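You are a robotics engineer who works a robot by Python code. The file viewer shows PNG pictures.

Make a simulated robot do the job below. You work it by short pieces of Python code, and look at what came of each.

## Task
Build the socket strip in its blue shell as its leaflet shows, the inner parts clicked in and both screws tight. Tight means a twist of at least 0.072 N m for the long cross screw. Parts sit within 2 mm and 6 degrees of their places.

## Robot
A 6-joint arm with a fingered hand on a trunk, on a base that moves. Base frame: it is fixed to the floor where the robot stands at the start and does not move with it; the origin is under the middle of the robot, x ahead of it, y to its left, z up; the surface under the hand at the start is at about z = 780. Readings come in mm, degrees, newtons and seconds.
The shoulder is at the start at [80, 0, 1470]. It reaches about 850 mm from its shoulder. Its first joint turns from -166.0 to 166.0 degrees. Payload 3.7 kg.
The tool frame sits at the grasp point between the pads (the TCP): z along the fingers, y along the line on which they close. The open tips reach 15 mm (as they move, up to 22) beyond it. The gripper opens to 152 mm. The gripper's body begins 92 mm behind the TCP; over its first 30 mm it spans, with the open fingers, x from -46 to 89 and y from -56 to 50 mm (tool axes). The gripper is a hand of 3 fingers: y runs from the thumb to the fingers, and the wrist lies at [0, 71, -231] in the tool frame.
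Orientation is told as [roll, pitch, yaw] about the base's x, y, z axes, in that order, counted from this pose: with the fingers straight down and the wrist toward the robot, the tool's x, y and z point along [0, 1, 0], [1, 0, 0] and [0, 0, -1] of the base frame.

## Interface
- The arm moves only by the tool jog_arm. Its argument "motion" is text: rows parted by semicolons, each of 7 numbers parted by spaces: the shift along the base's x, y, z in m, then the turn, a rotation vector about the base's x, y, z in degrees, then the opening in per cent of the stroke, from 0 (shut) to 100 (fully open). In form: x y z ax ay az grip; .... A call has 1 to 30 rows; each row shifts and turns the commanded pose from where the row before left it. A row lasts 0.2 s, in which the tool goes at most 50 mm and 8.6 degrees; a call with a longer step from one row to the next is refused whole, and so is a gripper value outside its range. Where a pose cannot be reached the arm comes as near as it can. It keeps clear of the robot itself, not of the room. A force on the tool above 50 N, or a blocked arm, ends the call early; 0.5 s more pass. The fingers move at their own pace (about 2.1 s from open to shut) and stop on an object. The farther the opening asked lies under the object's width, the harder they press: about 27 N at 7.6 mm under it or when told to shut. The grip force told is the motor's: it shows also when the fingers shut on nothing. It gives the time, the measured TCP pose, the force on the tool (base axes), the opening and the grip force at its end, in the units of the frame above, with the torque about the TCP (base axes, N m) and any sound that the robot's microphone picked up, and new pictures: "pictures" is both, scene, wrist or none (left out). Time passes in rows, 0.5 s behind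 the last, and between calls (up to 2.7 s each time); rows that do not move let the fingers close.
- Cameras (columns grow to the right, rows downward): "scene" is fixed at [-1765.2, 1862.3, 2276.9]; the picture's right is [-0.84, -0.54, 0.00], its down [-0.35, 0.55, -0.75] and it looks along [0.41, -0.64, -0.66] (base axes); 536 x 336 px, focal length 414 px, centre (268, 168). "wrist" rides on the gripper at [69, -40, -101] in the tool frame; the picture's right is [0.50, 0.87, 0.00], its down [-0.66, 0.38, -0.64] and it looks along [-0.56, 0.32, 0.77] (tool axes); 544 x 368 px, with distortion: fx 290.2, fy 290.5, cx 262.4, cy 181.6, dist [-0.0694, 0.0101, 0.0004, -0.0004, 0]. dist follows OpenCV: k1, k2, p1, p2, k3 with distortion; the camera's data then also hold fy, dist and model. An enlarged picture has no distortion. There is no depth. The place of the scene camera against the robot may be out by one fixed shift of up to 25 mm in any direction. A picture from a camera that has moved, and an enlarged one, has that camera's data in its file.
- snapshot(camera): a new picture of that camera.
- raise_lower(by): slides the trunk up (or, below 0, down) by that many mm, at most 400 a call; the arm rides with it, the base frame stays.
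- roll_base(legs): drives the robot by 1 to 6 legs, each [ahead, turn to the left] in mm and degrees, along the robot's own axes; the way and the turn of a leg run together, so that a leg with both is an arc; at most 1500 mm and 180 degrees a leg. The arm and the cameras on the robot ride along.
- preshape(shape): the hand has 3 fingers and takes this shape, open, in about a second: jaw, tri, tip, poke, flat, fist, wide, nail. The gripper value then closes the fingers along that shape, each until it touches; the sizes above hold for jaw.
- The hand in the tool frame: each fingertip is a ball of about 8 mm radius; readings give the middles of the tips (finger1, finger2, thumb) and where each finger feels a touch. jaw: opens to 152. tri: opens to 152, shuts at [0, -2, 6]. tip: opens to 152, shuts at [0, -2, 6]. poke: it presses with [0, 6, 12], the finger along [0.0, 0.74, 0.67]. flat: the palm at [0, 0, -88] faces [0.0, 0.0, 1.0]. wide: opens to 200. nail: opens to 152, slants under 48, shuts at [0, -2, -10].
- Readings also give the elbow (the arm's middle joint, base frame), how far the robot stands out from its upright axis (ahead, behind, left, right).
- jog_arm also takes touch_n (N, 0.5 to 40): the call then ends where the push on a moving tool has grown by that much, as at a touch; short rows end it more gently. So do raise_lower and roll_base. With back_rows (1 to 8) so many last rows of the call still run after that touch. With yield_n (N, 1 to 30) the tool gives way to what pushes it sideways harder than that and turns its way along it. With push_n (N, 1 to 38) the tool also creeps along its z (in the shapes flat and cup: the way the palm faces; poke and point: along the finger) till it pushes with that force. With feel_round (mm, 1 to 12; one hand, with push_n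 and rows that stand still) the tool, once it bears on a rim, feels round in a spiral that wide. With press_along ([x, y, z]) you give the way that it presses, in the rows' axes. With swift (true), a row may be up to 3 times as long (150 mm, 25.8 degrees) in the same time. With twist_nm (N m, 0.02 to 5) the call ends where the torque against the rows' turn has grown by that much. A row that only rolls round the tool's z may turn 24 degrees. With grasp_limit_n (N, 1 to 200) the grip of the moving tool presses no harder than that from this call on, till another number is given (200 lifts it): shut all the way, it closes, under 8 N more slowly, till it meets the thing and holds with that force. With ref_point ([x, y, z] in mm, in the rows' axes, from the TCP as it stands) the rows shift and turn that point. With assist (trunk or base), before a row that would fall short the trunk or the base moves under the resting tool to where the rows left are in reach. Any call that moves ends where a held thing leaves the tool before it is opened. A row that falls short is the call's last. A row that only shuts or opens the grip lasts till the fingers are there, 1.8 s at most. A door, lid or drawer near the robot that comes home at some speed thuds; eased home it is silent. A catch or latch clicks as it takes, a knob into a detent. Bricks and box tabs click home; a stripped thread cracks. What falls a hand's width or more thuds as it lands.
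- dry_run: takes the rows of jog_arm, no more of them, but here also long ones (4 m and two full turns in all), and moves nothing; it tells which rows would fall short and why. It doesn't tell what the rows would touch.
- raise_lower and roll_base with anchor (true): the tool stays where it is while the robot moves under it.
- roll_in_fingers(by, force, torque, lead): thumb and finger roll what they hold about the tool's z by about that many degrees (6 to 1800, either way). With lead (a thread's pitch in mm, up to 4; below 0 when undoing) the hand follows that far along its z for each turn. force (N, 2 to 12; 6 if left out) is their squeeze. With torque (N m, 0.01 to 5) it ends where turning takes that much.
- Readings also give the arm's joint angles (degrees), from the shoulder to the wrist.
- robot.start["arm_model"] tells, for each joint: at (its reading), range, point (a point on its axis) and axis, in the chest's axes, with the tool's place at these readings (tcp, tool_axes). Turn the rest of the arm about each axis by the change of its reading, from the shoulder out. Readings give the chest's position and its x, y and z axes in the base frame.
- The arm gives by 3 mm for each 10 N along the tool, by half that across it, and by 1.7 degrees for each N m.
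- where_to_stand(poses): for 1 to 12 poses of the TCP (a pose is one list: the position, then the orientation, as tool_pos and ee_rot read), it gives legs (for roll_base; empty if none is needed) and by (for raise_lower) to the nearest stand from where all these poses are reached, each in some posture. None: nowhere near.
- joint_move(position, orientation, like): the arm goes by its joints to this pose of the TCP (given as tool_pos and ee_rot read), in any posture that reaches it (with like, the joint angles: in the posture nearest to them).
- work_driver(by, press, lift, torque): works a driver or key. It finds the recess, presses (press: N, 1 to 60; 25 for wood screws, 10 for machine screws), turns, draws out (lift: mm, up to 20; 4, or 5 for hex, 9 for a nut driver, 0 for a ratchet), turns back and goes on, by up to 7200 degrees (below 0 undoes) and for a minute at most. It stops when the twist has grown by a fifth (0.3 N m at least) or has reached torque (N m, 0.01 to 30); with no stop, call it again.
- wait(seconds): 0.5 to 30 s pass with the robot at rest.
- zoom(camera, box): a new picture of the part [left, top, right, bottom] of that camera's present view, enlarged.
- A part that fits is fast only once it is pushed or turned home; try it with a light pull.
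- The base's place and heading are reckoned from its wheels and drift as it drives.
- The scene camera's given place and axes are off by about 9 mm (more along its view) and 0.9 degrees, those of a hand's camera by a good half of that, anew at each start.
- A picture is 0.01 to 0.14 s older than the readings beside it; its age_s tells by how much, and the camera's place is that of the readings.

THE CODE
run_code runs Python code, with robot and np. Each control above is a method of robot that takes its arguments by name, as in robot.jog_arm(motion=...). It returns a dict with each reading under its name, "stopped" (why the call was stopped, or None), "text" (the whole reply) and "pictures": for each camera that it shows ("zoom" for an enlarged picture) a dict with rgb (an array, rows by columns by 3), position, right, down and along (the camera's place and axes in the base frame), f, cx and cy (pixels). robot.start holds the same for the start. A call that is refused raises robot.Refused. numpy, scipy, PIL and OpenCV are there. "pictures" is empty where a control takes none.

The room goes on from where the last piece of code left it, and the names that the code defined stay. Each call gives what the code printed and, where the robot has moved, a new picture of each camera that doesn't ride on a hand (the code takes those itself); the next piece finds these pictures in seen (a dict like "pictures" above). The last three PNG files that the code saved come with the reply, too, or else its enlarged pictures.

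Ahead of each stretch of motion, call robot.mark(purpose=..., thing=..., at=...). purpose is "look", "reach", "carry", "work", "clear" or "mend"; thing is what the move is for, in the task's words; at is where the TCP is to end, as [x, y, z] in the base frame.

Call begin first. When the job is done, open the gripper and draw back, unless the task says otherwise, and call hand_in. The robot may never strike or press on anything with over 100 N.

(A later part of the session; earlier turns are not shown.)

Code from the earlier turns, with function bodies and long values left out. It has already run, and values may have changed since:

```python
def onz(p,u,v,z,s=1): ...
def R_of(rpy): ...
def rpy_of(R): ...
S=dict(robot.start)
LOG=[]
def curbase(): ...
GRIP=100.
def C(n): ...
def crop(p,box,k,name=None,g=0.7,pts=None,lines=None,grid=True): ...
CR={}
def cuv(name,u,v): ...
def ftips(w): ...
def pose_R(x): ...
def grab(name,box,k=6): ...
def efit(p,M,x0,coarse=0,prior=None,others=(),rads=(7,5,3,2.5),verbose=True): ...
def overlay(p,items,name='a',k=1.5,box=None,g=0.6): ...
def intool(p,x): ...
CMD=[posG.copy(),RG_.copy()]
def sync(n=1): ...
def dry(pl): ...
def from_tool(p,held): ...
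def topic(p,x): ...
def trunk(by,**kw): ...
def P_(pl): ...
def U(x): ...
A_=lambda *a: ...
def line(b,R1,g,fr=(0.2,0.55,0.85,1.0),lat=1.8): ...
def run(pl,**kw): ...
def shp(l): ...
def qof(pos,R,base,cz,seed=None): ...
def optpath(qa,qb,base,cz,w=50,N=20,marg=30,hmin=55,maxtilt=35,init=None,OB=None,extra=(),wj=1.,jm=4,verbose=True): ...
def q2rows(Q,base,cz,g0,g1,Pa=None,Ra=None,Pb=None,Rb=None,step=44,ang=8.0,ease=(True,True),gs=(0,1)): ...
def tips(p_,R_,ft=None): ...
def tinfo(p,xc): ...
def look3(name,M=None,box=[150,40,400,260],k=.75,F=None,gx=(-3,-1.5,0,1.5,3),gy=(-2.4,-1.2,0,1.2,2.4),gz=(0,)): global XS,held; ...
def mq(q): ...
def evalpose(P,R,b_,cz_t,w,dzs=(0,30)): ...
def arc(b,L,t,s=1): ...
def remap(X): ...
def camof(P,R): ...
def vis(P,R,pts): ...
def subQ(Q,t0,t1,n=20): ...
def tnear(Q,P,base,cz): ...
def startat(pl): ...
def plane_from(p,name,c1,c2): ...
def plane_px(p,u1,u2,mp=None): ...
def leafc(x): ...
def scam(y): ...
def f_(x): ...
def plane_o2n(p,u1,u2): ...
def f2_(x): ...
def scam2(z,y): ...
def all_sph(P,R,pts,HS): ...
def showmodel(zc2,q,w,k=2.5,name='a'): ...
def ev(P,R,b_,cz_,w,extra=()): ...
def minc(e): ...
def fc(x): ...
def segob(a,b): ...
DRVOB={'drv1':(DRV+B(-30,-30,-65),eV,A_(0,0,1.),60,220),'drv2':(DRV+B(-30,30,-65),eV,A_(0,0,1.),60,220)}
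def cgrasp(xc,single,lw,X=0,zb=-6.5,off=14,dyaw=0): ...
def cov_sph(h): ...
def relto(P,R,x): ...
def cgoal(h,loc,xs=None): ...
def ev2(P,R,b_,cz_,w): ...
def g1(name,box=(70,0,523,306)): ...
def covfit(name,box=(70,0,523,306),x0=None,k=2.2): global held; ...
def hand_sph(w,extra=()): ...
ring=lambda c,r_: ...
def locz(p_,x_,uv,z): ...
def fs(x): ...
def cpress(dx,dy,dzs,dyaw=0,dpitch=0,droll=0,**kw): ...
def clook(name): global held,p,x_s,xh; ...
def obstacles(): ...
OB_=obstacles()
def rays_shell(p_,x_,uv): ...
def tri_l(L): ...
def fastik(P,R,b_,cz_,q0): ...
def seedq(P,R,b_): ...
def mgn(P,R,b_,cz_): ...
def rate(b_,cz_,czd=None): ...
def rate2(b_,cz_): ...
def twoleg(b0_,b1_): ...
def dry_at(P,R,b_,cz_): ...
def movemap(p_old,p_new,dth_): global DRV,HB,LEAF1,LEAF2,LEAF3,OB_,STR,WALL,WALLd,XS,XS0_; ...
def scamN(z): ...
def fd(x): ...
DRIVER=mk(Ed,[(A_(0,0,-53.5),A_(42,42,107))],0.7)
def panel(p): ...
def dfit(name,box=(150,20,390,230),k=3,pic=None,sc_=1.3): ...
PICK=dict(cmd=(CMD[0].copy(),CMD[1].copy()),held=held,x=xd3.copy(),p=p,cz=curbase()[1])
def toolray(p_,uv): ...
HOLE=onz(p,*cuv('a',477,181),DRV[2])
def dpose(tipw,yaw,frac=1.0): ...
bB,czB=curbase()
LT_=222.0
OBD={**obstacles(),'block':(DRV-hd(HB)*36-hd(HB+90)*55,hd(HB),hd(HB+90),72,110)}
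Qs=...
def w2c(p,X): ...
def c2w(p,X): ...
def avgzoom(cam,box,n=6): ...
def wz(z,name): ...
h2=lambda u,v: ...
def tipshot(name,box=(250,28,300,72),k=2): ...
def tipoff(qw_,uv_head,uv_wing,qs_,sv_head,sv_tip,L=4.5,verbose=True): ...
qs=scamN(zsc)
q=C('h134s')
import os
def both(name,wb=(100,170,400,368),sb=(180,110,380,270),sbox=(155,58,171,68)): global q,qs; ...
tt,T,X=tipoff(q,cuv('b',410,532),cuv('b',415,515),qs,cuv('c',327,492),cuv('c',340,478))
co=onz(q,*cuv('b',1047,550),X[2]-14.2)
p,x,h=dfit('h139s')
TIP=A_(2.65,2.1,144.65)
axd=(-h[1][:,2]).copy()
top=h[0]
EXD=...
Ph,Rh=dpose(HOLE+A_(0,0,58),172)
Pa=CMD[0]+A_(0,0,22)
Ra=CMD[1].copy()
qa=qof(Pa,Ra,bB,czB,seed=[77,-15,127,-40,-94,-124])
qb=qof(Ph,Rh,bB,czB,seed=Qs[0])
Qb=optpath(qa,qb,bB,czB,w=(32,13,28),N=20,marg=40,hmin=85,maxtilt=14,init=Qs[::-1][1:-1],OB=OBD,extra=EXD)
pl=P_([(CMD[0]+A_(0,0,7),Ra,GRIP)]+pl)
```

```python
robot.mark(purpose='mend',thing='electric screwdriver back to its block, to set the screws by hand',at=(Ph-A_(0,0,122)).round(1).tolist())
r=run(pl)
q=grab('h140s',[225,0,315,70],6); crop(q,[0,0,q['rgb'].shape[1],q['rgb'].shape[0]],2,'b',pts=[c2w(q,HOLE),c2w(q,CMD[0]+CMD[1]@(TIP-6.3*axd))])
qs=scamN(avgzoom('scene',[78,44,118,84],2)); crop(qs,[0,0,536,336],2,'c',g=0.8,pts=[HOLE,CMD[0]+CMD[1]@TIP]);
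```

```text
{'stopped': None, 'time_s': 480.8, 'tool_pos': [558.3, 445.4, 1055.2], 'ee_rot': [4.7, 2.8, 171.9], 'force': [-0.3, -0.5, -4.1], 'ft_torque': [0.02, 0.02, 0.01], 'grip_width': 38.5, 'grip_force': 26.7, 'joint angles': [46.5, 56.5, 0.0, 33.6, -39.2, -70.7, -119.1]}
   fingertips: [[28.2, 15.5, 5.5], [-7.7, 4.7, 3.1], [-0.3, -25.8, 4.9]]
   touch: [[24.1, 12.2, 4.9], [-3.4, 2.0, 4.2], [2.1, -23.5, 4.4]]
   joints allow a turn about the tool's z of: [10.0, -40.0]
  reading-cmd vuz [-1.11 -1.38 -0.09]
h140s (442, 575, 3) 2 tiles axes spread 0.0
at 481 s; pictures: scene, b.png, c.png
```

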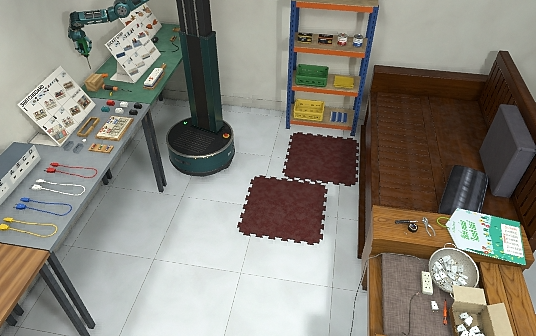

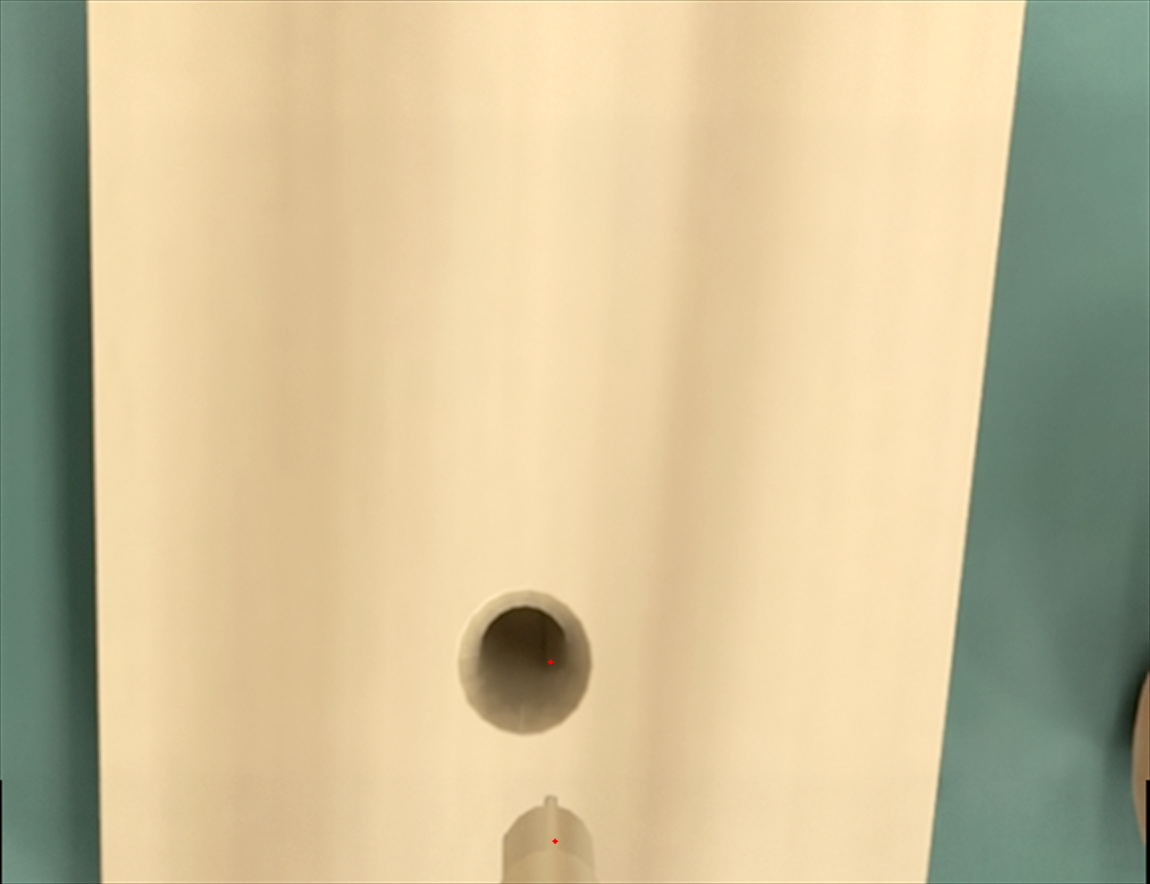

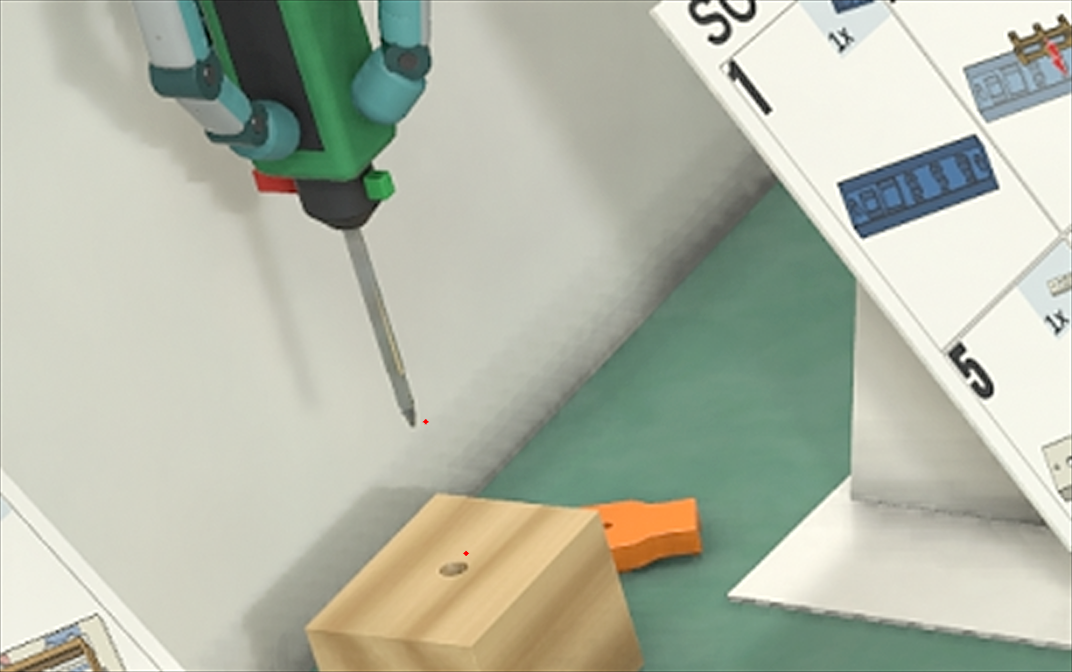

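```python
qh=q
tt,T,X=tipoff(qh,cuv('b',525,662),cuv('b',549,843),qs,cuv('c',453,569),cuv('c',413,427),L=6.3)
p,x,h=dfit('h141s'); print('axis world (up)',pose_R(x)[:,2])
```

```text
tip tool [  2.34   1.84 144.65] tip [561.53 431.03 912.25] head [562.44 432.14 849.92] [0.06, 0.06] head-tip [  0.91   1.11 -62.34] off [-3.3 -5.8  1.4]
h141s (647, 747, 3) 4 tiles axes spread 0.0
Traceback (most recent call last):
  File "code325", line 3, in <module>
    p,x,h=dfit('h141s'); print('axis world (up)',pose_R(x)[:,2])
          ~~~~^^^^^^^^^
  File "code294", line 8, in dfit
    x=fitpose(p,list(zip(PC,panel(p))),x0,verbose=False); x=U(efit(p,DRIVER,x,rads=(4,3,2.5))); overlay(p,[(DRIVER,x)],'a',sc_); h=intool(p,x)
                            ~~~~~^^^
  File "code294", line 4, in panel
    m=cv2.morphologyEx(m,cv2.MORPH_OPEN,np.ones((5,5),np.uint8)); n,lab=cv2.connectedComponents(m); c=(np.array([p['cx'],p['cy']])+[0,-.12*p['f']]).astype(int); L=lab[c[1],c[0]]; assert L>0
                                                                                                                                                                                          ^^^
AssertionError
at 481 s; pictures: 1956_zoom.png, 1957_zoom.png, 1958_zoom.png
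```

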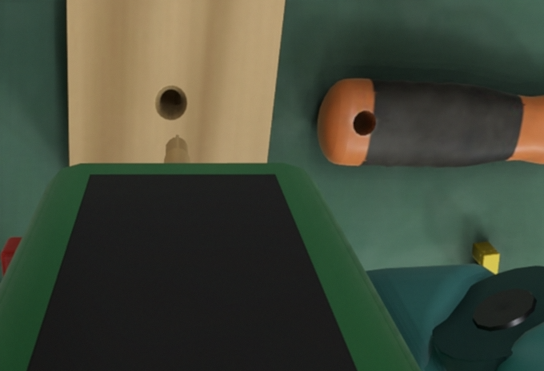

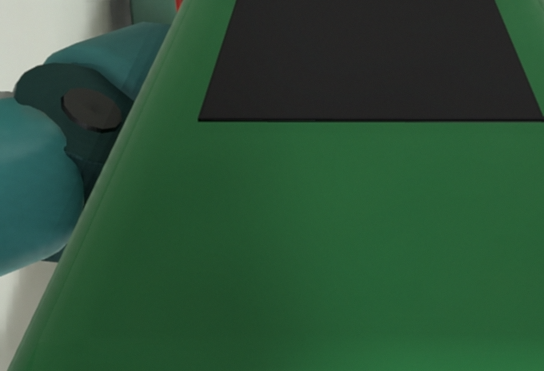

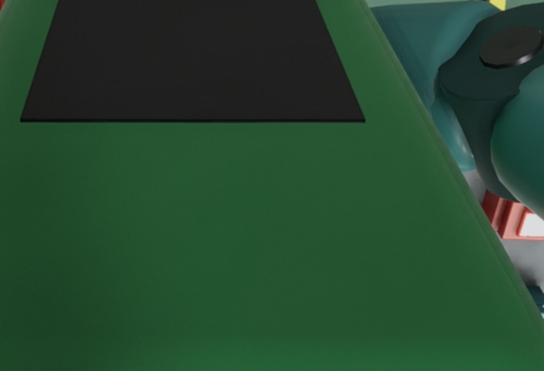

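```python
def dfit2(p,h0):
    x=from_tool(p,h0); x=U(efit(p,DRIVER,x,rads=(12,7,4,3,2.5))); overlay(p,[(DRIVER,x)],'a',1.3); h_=intool(p,x)
    print('top',h_[0].round(2),'axis',(-h_[1][:,2]*100).round(2),'X',h_[1][:,0].round(3),'tip',(h_[0]-h_[1][:,2]*LT_).round(2),'world up',(pose_R(x)[:,2]*100).round(2)); return x,h_
x,h=dfit2(C('h141s'),h)
```

```text
fit [563.61, 428.83, 1135.36, -67.8, -0.24, 0.51] n 254 / 254 rms 0.03 sd [0.1, 0.1, 0.17, 0.27, 0.07, 0.07]
top [ 22.63 -12.02 -77.12] axis [-8.81  5.95 99.43] X [ 0.86 -0.5   0.11] tip [  3.08   1.19 143.62] world up [  0.72  -0.66 100.  ]
at 481 s; pictures: a.png
```

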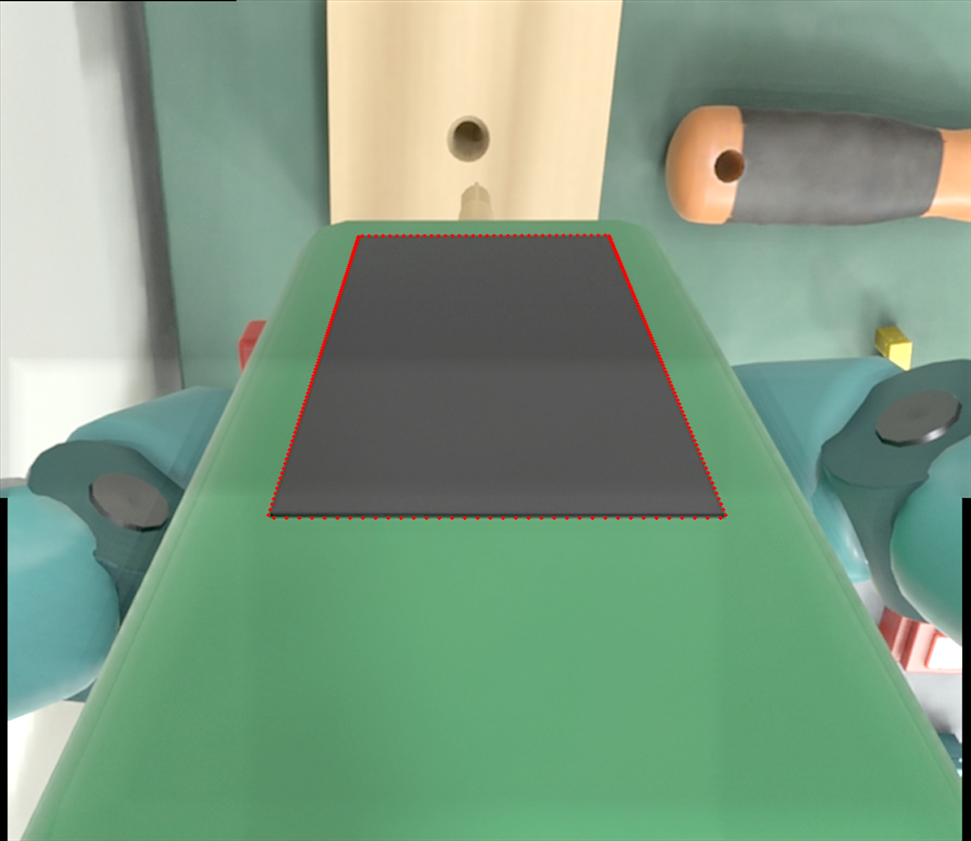

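```python
TIP=tt.copy(); axd=(-h[1][:,2]).copy()
tipc=CMD[0]+CMD[1]@TIP
Ph,Rh=dpose(tipc+A_(0.85,1.0,0),172); print(Ph-CMD[0],rpy_of(Rh),rpy_of(CMD[1]))
r=run(P_([(Ph,Rh,GRIP)]))
z0=S['chest position'][2]; C0=CMD[0].copy()
r=trunk(-132,touch_n=4.5)
qs=scamN(avgzoom('scene',[78,44,118,84],1)); crop(qs,[0,0,536,336],2,'c',g=0.8);
```

```text
[ 0.67  2.08 -0.12] [  5.06   3.41 172.15] [  4.64   3.28 172.13]
{'stopped': None, 'time_s': 481.5, 'tool_pos': [559.4, 448.0, 1055.9], 'ee_rot': [5.0, 3.1, 171.9], 'force': [0.3, 0.6, -3.5], 'ft_torque': [0.02, 0.0, -0.01], 'grip_width': 38.5, 'grip_force': 26.4, 'joint angles': [46.4, 58.2, 0.0, 29.9, -40.1, -69.2, -117.6]}
   fingertips: [[28.2, 15.5, 5.5], [-7.7, 4.7, 3.1], [-0.3, -25.8, 4.9]]
   touch: [[25.4, 11.5, 5.0], [-4.1, 2.2, 4.1], [2.1, -23.2, 5.7]]
   joints allow a turn about the tool's z of: [0.0, -40.0]
  reading-cmd vuz [-0.51 -1.07  0.73]
{'stopped': 'the force on the tool changed by as much as was asked; the commanded pose is now the measured one', 'time_s': 489.6, 'tool_pos': [558.3, 448.1, 929.3], 'ee_rot': [5.1, 3.1, 172.0], 'force': [-1.3, -0.6, -2.2], 'ft_torque': [0.03, 0.11, 0.01], 'grip_width': 38.2, 'grip_force': 27.1, 'joint angles': [46.3, 58.2, 0.0, 30.1, -40.0, -69.5, -117.8]}
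   fingertips: [[28.2, 15.5, 5.5], [-7.7, 4.7, 3.1], [-0.3, -25.8, 4.9]]
   touch: [[24.4, 11.9, 4.4], [-2.2, 1.9, 4.3], [1.8, -22.7, 5.1]]
   stopped: the force on the tool changed by as much as was asked; the commanded pose is now the measured one
  chest dz -127.6 reading-cmd [-1.49 -0.56  6.13]
at 490 s; pictures: scene, c.png
```

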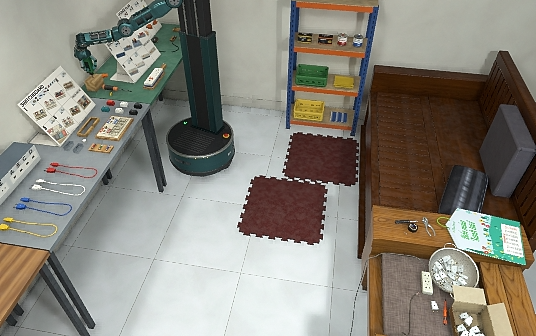

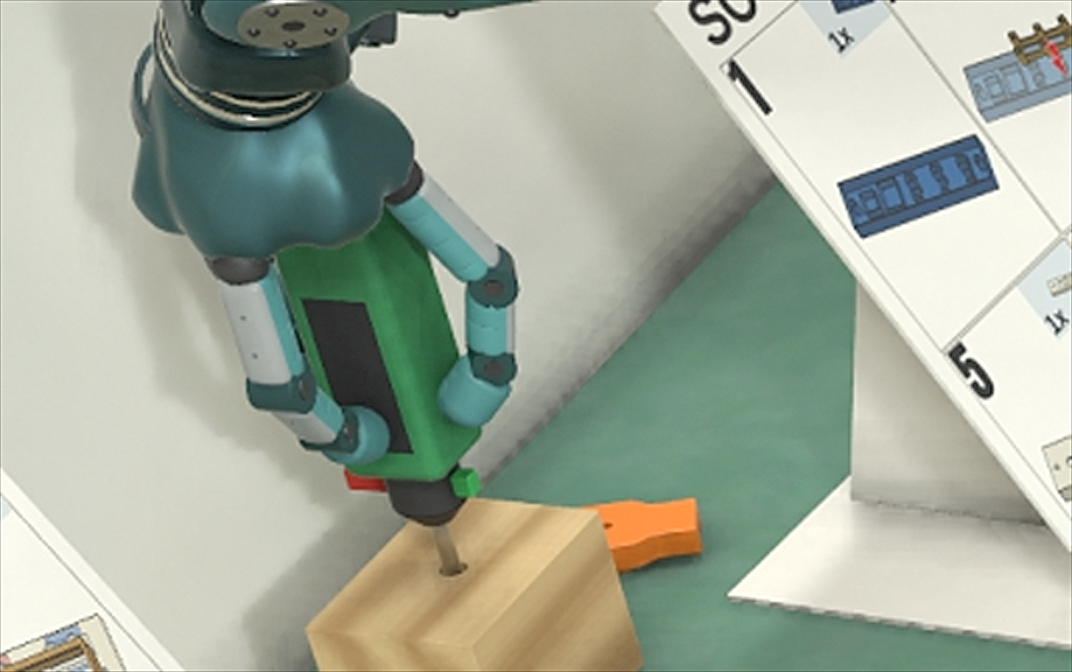

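```python
sync(); PUT=(CMD[0].copy(),CMD[1].copy()); bC,czC=bB,czB-127.6; print(curbase(),czC,CMD[0])
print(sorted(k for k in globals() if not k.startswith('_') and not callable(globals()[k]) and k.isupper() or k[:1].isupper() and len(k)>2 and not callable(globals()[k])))
tg={'s1':shp([-152.8,.3,26]),'s2':shp([-188.9,.2,26]),'hB':shp([-92,0,50]),'hA':shp([92,0,50])}
for cz in (czC,czB):
  for k,P in tg.items():
    print(round(cz),k,P.round(),[(y,int(mgn(P,R_of([0,0,y]),bB,cz)[0])) for y in range(20,221,15)])
```

```text
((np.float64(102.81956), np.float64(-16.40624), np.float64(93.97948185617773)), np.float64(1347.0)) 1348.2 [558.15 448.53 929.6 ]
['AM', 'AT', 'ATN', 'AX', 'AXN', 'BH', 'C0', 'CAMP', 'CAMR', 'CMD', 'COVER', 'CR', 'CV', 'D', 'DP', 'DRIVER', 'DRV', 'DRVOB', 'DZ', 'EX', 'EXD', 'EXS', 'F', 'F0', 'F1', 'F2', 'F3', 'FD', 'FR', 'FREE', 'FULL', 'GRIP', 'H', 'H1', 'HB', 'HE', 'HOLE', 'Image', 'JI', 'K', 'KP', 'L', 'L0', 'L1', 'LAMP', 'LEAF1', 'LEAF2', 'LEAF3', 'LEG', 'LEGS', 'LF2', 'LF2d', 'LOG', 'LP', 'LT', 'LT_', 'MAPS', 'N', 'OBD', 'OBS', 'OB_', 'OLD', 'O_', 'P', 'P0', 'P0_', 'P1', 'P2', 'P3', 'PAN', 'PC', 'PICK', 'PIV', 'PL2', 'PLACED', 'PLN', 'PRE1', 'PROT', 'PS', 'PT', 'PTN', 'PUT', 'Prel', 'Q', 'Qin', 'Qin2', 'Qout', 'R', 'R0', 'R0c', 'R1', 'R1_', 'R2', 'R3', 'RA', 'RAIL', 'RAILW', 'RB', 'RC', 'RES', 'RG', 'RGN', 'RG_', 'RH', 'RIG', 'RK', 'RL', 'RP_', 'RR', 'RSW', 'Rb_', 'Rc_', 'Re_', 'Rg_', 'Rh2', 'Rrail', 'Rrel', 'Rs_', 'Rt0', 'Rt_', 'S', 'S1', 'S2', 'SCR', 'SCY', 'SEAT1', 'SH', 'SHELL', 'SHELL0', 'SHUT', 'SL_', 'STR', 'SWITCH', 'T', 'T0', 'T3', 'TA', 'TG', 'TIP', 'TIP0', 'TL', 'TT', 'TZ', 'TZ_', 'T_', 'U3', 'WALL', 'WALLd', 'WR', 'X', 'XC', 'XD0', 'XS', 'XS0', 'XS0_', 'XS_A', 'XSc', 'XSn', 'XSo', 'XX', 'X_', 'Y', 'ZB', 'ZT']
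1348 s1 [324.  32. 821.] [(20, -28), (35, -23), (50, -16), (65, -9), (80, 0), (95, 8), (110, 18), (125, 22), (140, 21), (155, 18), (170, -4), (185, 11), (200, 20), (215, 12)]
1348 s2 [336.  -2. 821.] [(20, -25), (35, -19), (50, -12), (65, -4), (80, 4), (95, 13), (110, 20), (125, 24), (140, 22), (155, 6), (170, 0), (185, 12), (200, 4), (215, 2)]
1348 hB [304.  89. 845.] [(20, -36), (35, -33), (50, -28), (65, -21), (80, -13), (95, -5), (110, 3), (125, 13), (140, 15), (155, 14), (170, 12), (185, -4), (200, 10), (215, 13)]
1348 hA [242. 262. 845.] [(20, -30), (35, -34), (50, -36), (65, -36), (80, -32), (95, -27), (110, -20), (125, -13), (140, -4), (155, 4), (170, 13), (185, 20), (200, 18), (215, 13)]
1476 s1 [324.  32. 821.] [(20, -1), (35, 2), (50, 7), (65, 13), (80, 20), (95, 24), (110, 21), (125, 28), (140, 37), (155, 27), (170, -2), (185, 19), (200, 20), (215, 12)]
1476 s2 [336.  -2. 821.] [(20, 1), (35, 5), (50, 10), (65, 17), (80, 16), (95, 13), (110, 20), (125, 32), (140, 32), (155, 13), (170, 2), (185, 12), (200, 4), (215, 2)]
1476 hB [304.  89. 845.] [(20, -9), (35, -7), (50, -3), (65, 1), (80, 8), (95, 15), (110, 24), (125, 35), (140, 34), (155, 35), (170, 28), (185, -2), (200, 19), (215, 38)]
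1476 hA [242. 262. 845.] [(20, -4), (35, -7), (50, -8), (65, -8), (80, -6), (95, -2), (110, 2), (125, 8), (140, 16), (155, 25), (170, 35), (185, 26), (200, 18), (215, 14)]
at 490 s; pictures: none, as the robot has not moved
```

```python
print(type(LOG),len(LOG)); print(str(LOG)[:1500])
import linecache
srcs={k:''.join(v[2]) for k,v in linecache.cache.items() if k.startswith('code') and len(v)>2}
print(len(srcs))
for k,s in srcs.items():
    for l in s.split('\n'):
        if 'preshape' in l or 'grasp_limit' in l: print(k,l[:220])
```

```text
<class 'list'> 0
[]
330
code44 r=grip(95,grasp_limit_n=10)
code45 r=grip(90.5,grasp_limit_n=7)
code46 r=grip(0,grasp_limit_n=7)
code65     r=grip(0,grasp_limit_n=8.5)
code67     r=run(pl,grasp_limit_n=6)
code72 r=run(pl,grasp_limit_n=7)
code75 r=run(pl,grasp_limit_n=7)
code124 r=run(pl,grasp_limit_n=7)
code128 r=run(pl,grasp_limit_n=8)
code137 r=run(pl,grasp_limit_n=8)
code156 r=run(pl,grasp_limit_n=8)
code183 r=run(pl,grasp_limit_n=6)
code193 r=run(pl,grasp_limit_n=8)
code221 r=run(P_([(CMD[0].copy(),CMD[1].copy(),0)]*2),grasp_limit_n=7)
code251 r=run(P_([(Pn,Rq,GRIP),(Pn,Rq,0),(Pn,Rq,0)]),grasp_limit_n=7)
code254 r=run(pl1,grasp_limit_n=8.5)
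code267 r=run(P_([(Pn,Rq,0),(Pn,Rq,0)]),grasp_limit_n=12)
code293 r=run(P_([((c0+Pg)/2,Rg_,76/1.52),(Pg,Rg_,66/1.52),(Pg,Rg_,60/1.52),(Pg,Rg_,0),(Pg,Rg_,0),(Pg,Rg_,0)]),grasp_limit_n=200)
code329         if 'preshape' in l or 'grasp_limit' in l: print(k,l[:220])
at 490 s; pictures: none, as the robot has not moved
```

```python
for w in (0,7,20,28): print(w,np.round(ftips(w),2).tolist())
for k in ('code125','code126','code127','code128','code129','code180','code181','code182','code183'):
    print('#####',k); print(srcs[k][:900])
```

```text
0 [[6.93, 4.0, 6.0], [-6.93, 4.0, 6.0], [0.0, -8.0, 6.0]]
7 [[9.96, 5.75, 6.0], [-9.96, 5.75, 6.0], [0.0, -11.5, 6.0]]
20 [[15.59, 9.0, 6.0], [-15.59, 9.0, 6.0], [0.0, -18.0, 6.0]]
28 [[19.05, 11.0, 6.0], [-19.05, 11.0, 6.0], [0.0, -22.0, 6.0]]
##### code125
cl=[((1,1,0),(515,208)),((1,-1,0),(683,210)),((1,1,1),(509.5,298)),((1,-1,1),(695,298.5)),((-1,1,1),(512.5,423.5)),((-1,-1,1),(686,425))]
##### code126
LAMP=boxmodel(16.3,20.4,23,occ=[(A_(0,0,28),A_(8.5,8.5,10))])
##### code127
##### code128
x0=xl.copy(); x0[:3]+=pose_R(xl)@A_(0,0.85,0)
##### code129
r=robot.wait(seconds=0.5); upd(r); show(r)
p=grab('h43s',(200,110,330,250))
crop(p,(0,0,p['rgb'].shape[1],p['rgb'].shape[0]),1.3,'a',g=0.6)

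##### code180
cl=[('a b 0',(351,114)),('a -b 0',(759,106)),('a b h',(347,157)),('a -b h',(772,151)),('-a b h',(370,409)),('-a -b h',(745,397)),
('c e h',(406,233)),('c d h',(498,231)),('-c e h',(413,349)),('-c d h',(500,347)),('c -d h',(625,227)),('c -e h',(715,225)),('-c -d h',(619,343)),('-c -e h',(705,341))]
##### code181
b,Rq=gp2(xc,-6.5,12); 
pl=line(b,Rq,59/1.52,fr=(0.25,0.65,0.9,1.0),lat=1.3); dry(pl)
robot.mark(purpose='reach',thing='first shutter',at=[float(v) for v in (b-A_(0,0,3.5)).round()])
r=run(pl)
p=grab('h65s',(160,60,370,250))
xw=gfit(p,SHUT,topic(p,xc),prior=up_,gx=(-3,-1.5,0,1.5,3))
overlay(p,[(SHUT,xw)],'a',0.7)
print(tips_in(p,xw,S['fingertips'])); xc=tocmd(p,xw); print(pose_R(xc).T@(gp2(xc,-6.5,8.3)[0]-CMD[0]))

##### code182
c=CMD[0]+pose_R(xc)@A_(-1.0,-0.8,0); Rq=CMD[1].copy()
pl=P_([(c+A_(0,0,-dz),Rq,54/1.52) for dz in (1.5,2.8,3.6,3.6,3.6)])
r=run(pl)

##### code183
c=CMD[0].copy()
pl=P_([(c,Rq,0)]+[(c,Rq,0)]*6)
r=run(pl,grasp_limit_n=6)
p=grab('h66s',(180,80,350,240))
xw=gfit(p,SHUT,topic(p,xc),gx=(-1.5,0,1.5,3),gy=(-1.2,0,1.2))
overlay(p,[(SHUT,xw)],'a',0.9)
print(tips_in(p,xw,S['fingertips'])); print(tips_in(p,xw,[t for t in S['touch'] if t])); held=intool(p,xw)
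at 490 s; pictures: none, as the robot has not moved
```

```python
robot.mark(purpose='clear',thing='electric screwdriver',at=(CMD[0]+A_(0,0,127.6)).round(1).tolist())
r=run(P_([(CMD[0].copy(),CMD[1].copy(),78/1.52)]))
print(r['grip_width'])
if r['grip_width']>70:
    r=trunk(127.6)
    q=grab('h142s',[150,60,390,300],3)
    x0=np.r_[563,432,1007,-67.8,0,0]
    overlay(q,[(DRIVER,topic(q,x0))],'a',1.2)
qs=scamN(avgzoom('scene',[72,36,122,82],1)); crop(qs,[0,0,536,336],2,'c',g=0.8); print(list(OB_.keys()))
```

```text
{'stopped': None, 'time_s': 491.2, 'tool_pos': [558.4, 448.1, 929.2], 'ee_rot': [5.0, 3.1, 172.0], 'force': [-0.4, -0.1, 1.0], 'ft_torque': [-0.01, -0.01, 0.0], 'grip_width': 79.2, 'grip_force': 0.0, 'joint angles': [46.3, 58.3, 0.0, 29.8, -40.2, -69.3, -117.6]}
   mean force: [-0.32, -0.09, -0.43]
   fingertips: [[41.9, 23.6, 6.5], [-41.3, 24.2, 6.4], [-0.6, -46.9, 5.8]]
   joints allow a turn about the tool's z of: [0.0, -40.0]
  reading-cmd vuz [ 0.06 -0.5  -0.4 ]
79.2
{'stopped': None, 'time_s': 493.2, 'tool_pos': [559.2, 447.4, 1056.7], 'ee_rot': [5.0, 3.1, 172.0], 'force': [0.5, 0.5, 0.1], 'ft_torque': [0.03, 0.01, -0.01], 'grip_width': 78.4, 'grip_force': 0.0, 'joint angles': [46.3, 58.2, 0.0, 29.7, -40.2, -69.2, -117.5]}
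   fingertips: [[41.6, 23.6, 6.0], [-41.3, 24.2, 6.4], [-0.6, -46.9, 5.8]]
  chest dz 128.4 reading-cmd [ 0.54 -1.45 -0.5 ]
h142s (737, 737, 3) 6 tiles axes spread 0.0
['leaf1', 'leaf2', 'leaf3', 'wall', 'strut0', 'strut1']
at 493 s; pictures: scene, a.png, c.png
```

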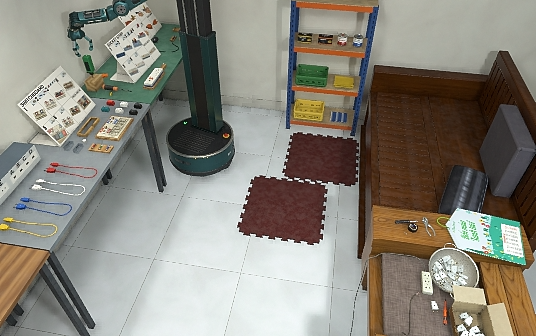

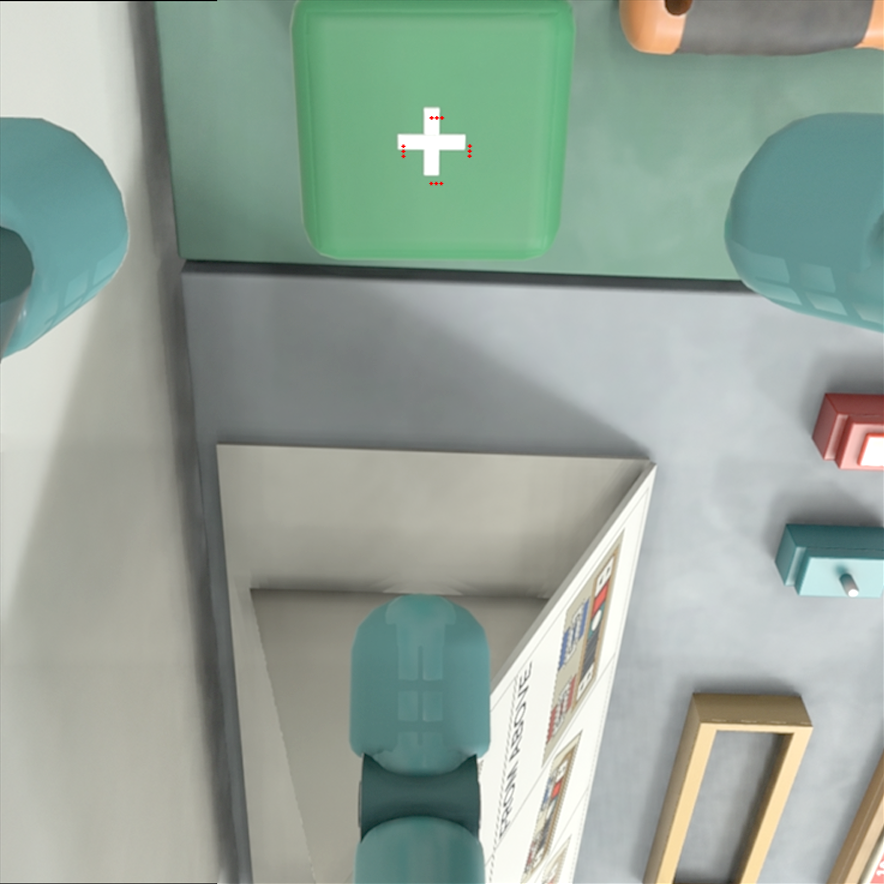

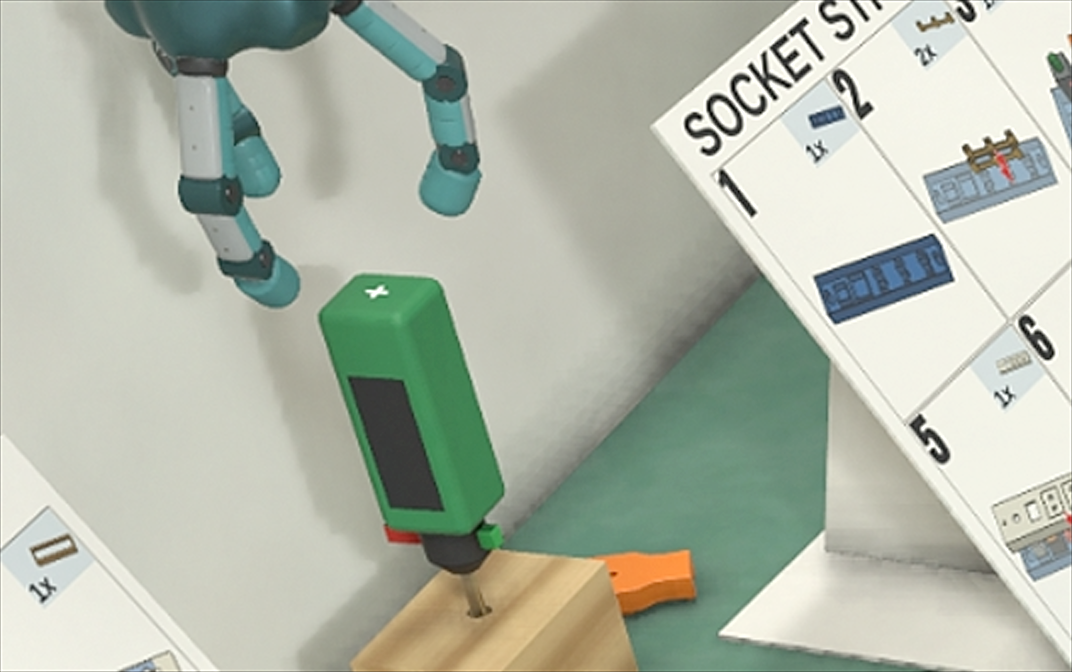

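```python
print(DRVOB); print(OBD['block'])
HOVD=(CMD[0].copy(),CMD[1].copy())
OBA=dict(OB_); OBA['drv']=DRVOB if not isinstance(DRVOB,dict) else list(DRVOB.values())[0]
S1=A_(325.6,30.3,816.3); S2=A_(337.4,-3.7,816.3)
Rs=R_of([0,0,135]); Ps=S1+A_(0,0,24)
qa=qof(CMD[0],CMD[1],bB,czB,seed=[46.3,58.2,29.7,-40.2,-69.2,-117.5]); qb=qof(Ps,Rs,bB,czB,seed=[78,-12,95,-38,-65,-110]); print(qa.round(),qb.round())
Q1=optpath(qa,qb,bB,czB,w=60,N=20,marg=35,hmin=75,maxtilt=25,OB=OBA)
```

```text
{'drv1': (array([537.22, 399.12, 784.  ]), array([0.93, 0.38, 0.  ]), array([0., 0., 1.]), 60, 220), 'drv2': (array([514.45, 454.63, 784.  ]), array([0.93, 0.38, 0.  ]), array([0., 0., 1.]), 60, 220)}
(array([546.75, 368.74, 853.44]), array([0.94, 0.34, 0.  ]), array([-0.34,  0.94,  0.  ]), 72, 110)
[  46.   57.   33.  -40.  -71. -119.] [  88.  -18.  101.  -35.  -60. -117.]
cost 1739
  [687, 203, 1057] [5, 3, 172] [46, 57, 33, -40, -71, -119] {'wall': (31, 'thm'), 'drv': (42, 'f1')}
  [665, 177, 1066] [7, 5, 167] [47, 50, 50, -42, -81, -123] {}
  [637, 149, 1078] [8, 7, 163] [47, 42, 66, -44, -90, -126] {'leaf1': (40, 'f1')}
  [603, 119, 1089] [7, 9, 158] [48, 35, 82, -47, -97, -129] {'leaf1': (40, 'f1')}
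  [564, 85, 1092] [5, 10, 154] [50, 28, 96, -49, -102, -132] {'leaf1': (36, 'f2')}
  [523, 49, 1072] [4, 9, 151] [53, 19, 106, -49, -102, -132] {'leaf1': (37, 'th')}
  [483, 12, 1033] [4, 8, 148] [57, 10, 112, -46, -99, -130] {}
  [441, -24, 990] [3, 6, 145] [64, 1, 114, -42, -93, -126] {}
  [396, -56, 946] [2, 4, 142] [71, -8, 114, -39, -84, -123] {}
  [351, -81, 900] [1, 2, 138] [79, -15, 110, -36, -73, -120] {}
  [313, -96, 840] [0, 0, 135] [88, -18, 101, -35, -60, -117] {'table': (42, 'f1')}
at 493 s; pictures: none, as the robot has not moved
```

```python
OBA=dict(OB_); OBA.update(DRVOB)
pl=startat(q2rows(Q1,bB,czB,GRIP,26/1.52,gs=(0.15,0.7))); print(len(pl)); dry(pl)
robot.mark(purpose='reach',thing='first screw',at=(S1+A_(0,0,2.2)).round(1).tolist())
r=run(pl,grasp_limit_n=8)
def both2(name,wbox,sbox=(155,56,171,66),sb=(130,60,430,300),k=2,ks=3.3,pts=None,n=2):
    global q,qs
    z=avgzoom('wrist',list(wbox),n); q=wz(z,name); q['rgb']=z['rgb']; crop(q,[0,0,544,368],k,'b',g=0.8,pts=None if pts is None else [c2w(q,x) for x in pts])
    qs=scamN(avgzoom('scene',list(sbox),n)); crop(qs,sb,ks,'c',g=0.8,pts=pts)
both2('h143s',(200,40,340,150),pts=[S1,S2])
```

```text
16
every row is in reach
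{'stopped': None, 'time_s': 497.3, 'tool_pos': [326.6, 30.6, 839.9], 'ee_rot': [-0.3, 0.0, 135.0], 'force': [-0.2, 0.1, -0.6], 'ft_torque': [-0.03, -0.04, 0.01], 'grip_width': 26.3, 'grip_force': 0.2, 'joint angles': [87.4, -18.2, 0.0, 100.4, -35.4, -59.9, -116.3]}
   fingertips: [[18.2, 11.3, 6.1], [-17.9, 10.0, 5.9], [-0.4, -20.9, 5.0]]
   joints allow a turn about the tool's z of: [90.0, -30.0]
  reading-cmd vuz [ 1.04 -0.1  -0.4 ]
at 497 s; pictures: scene, b.png, c.png
```

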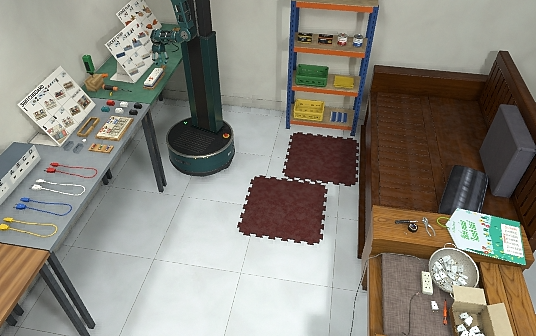

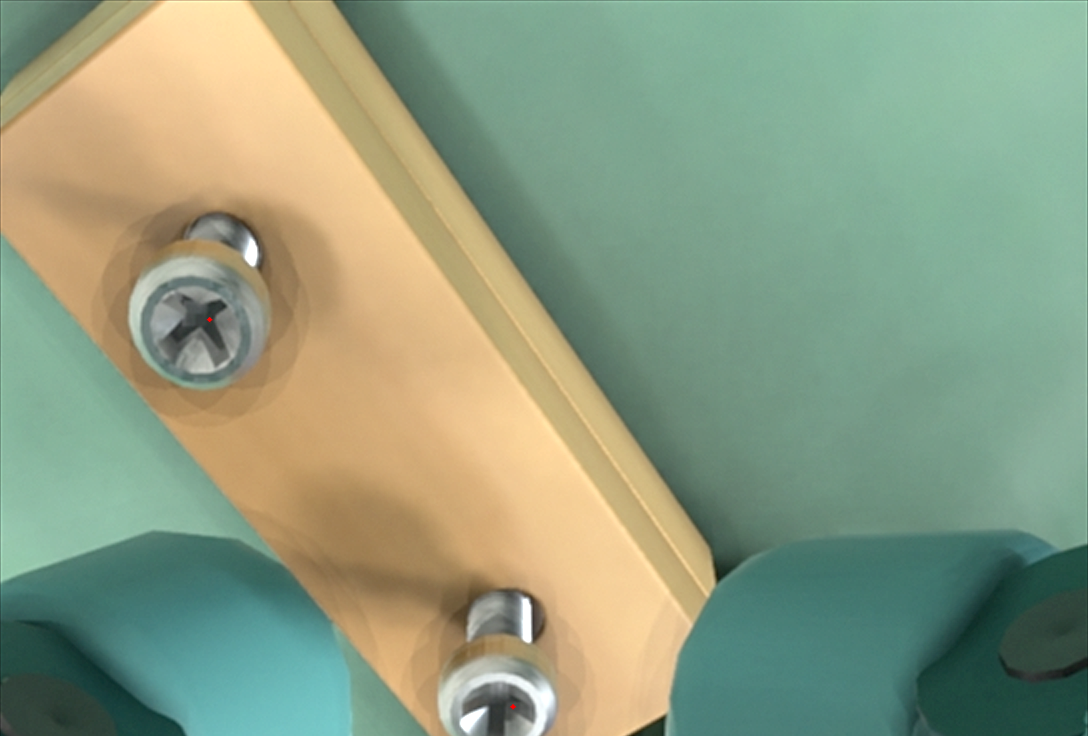

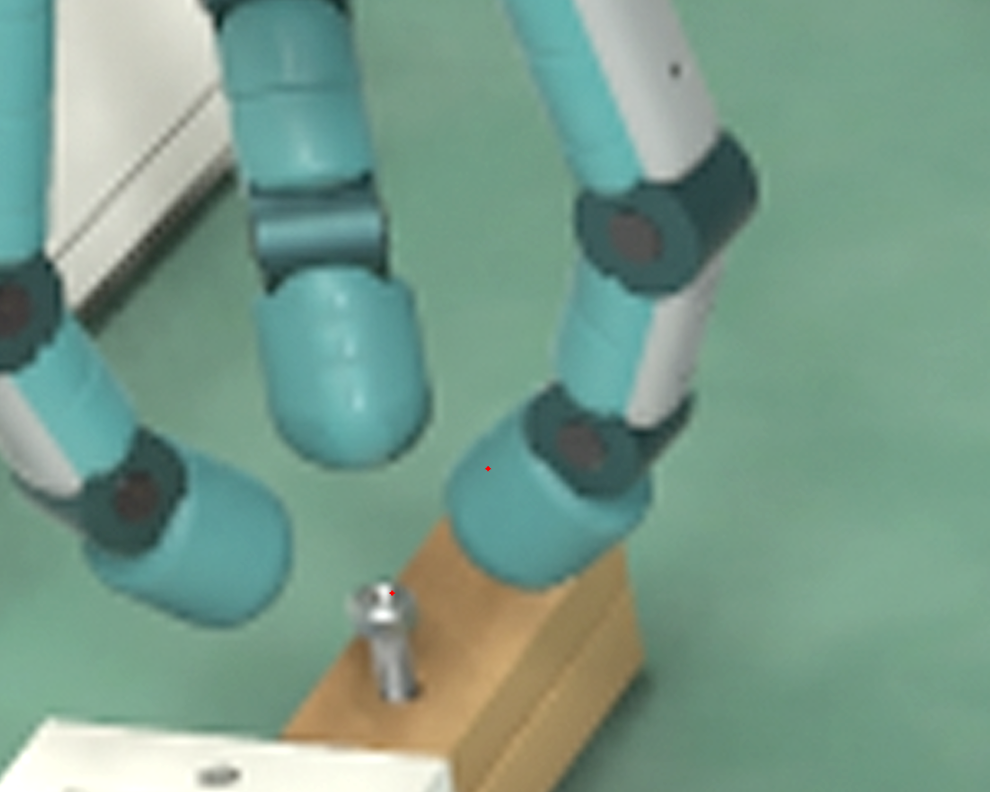

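```python
qa_=q; CR['b0']=CR['b']
z=avgzoom('wrist',[225,115,305,175],3); q=wz(z,'h144s'); q['rgb']=z['rgb']; crop(q,[0,0,544,368],2,'b',g=0.8)
print(q['f'])
```

```text
1784.0
at 497 s; pictures: b.png
```

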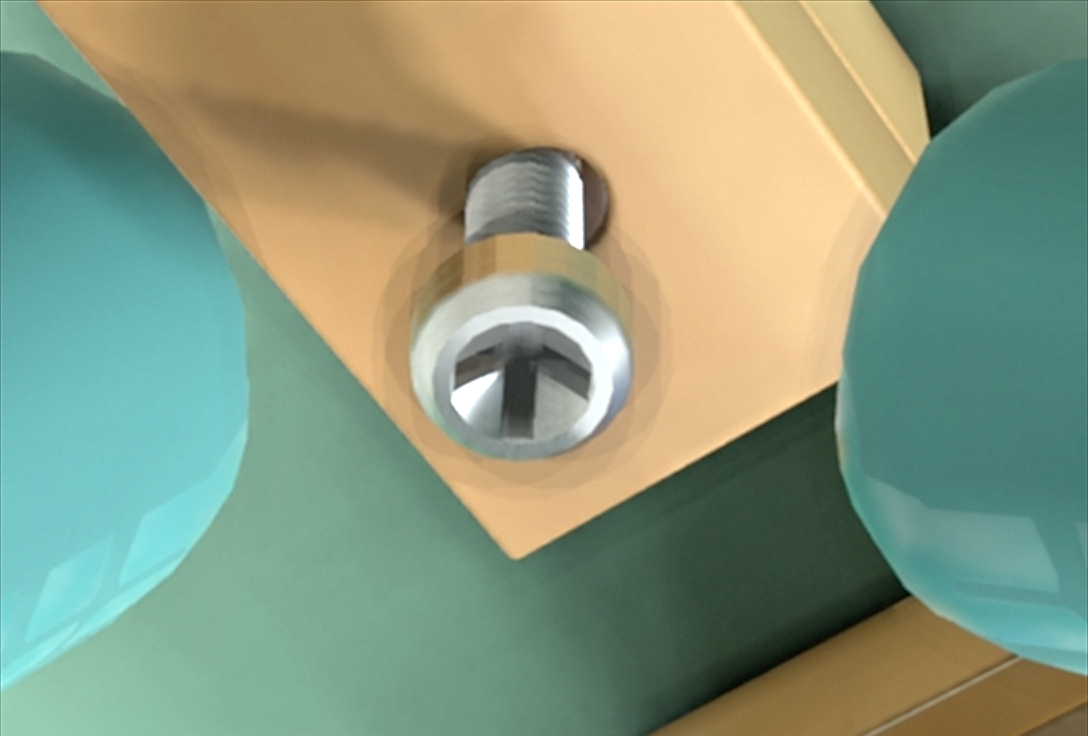

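```python
for z in (814,816,818):
    a=onz(q,*cuv('b',522,381),z); b=onz(qa_,*cuv('b0',195,329),z); hl=onz(q,*cuv('b',538,206),z-14.2); c2=onz(q,*cuv('b',515,558),z-14.2)
    print(z,a.round(2),b.round(2),np.linalg.norm(a-b).round(2),'hole',hl.round(2),np.linalg.norm((hl-b)[:2]).round(2),'dia',np.linalg.norm(onz(q,*cuv('b',411,368),z-1)-onz(q,*cuv('b',632,368),z-1)).round(2),'corner',c2.round(2),'cmd',w2c(q,a).round(2))
print(q['tp'],q['rpy'],CMD[0])
# earlier, far views for the same corner relative to s2
p0=C('h123s'); pt1=C('h126s'); crop(pt1,[0,0,574,388],2,'tmp'); print(onz(pt1,*cuv('tmp',566,702),817-14.2)-onz(pt1,*cuv('tmp',234,52),817)); os.remove('tmp.png')
```

```text
814 [326.71  31.88 814.  ] [338.53  -2.58 814.  ] 36.43 hole [326.08  32.1  799.8 ] 36.85 dia 9.12 corner [331.95  50.27 799.8 ] cmd [327.11  31.69 814.64]
816 [326.38  30.63 816.  ] [338.01  -3.28 816.  ] 35.84 hole [325.79  30.98 801.8 ] 36.37 dia 8.97 corner [331.57  48.88 801.8 ] cmd [326.78  30.44 816.64]
818 [326.04  29.38 818.  ] [337.48  -3.97 818.  ] 35.25 hole [325.5   29.86 803.8 ] 35.89 dia 8.83 corner [331.19  47.5  803.8 ] cmd [326.45  29.2  818.65]
[325.14  30.43 839.66] [ -0.18   0.   134.96] [325.6  30.3 840.3]
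[ -6.4   51.91 -14.2 ]
at 497 s; pictures: none, as the robot has not moved
```

```python
S1=A_(326.6,29.8,817.65); S2=w2c(q,A_(337.75,-3.6,817.0))
Pg=S1+A_(0,0,2.8)
r=run(line(Pg,Rs,20/1.52,fr=(0.3,0.68,0.92,1.0)),touch_n=3)
def wshot(name,box,k=2,n=2,pts=None,nm='b'):
    global q
    z=avgzoom('wrist',list(box),n); q=wz(z,name); q['rgb']=z['rgb']; crop(q,[0,0,544,368],k,nm,g=0.8,pts=pts if pts is None else [q['tp']+R_of(q['rpy'])@np.array(x,float) for x in pts]); return q
def sshot(sbox=(155,58,171,68),sb=(130,60,430,300),ks=3.3,n=2,pts=None):
    global qs
    qs=scamN(avgzoom('scene',list(sbox),n)); crop(qs,sb,ks,'c',g=0.8,pts=pts); return qs
wshot('h145s',(220,145,310,210),pts=[(0,0,2.8),(0,0,17)]); sshot();
```

```text
{'stopped': None, 'time_s': 498.6, 'tool_pos': [328.1, 29.8, 819.7], 'ee_rot': [-0.2, 0.0, 135.0], 'force': [-0.4, 0.4, 0.5], 'ft_torque': [0.02, 0.01, 0.0], 'grip_width': 19.8, 'grip_force': 0.0, 'joint angles': [87.8, -17.0, 0.0, 95.1, -36.8, -56.5, -113.9]}
   fingertips: [[16.1, 9.2, 6.0], [-15.8, 9.0, 6.0], [0.3, -18.7, 5.9]]
   joints allow a turn about the tool's z of: [110.0, -30.0]
  reading-cmd vuz [ 1.39 -0.57 -0.75]
at 499 s; pictures: scene, b.png, c.png
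```

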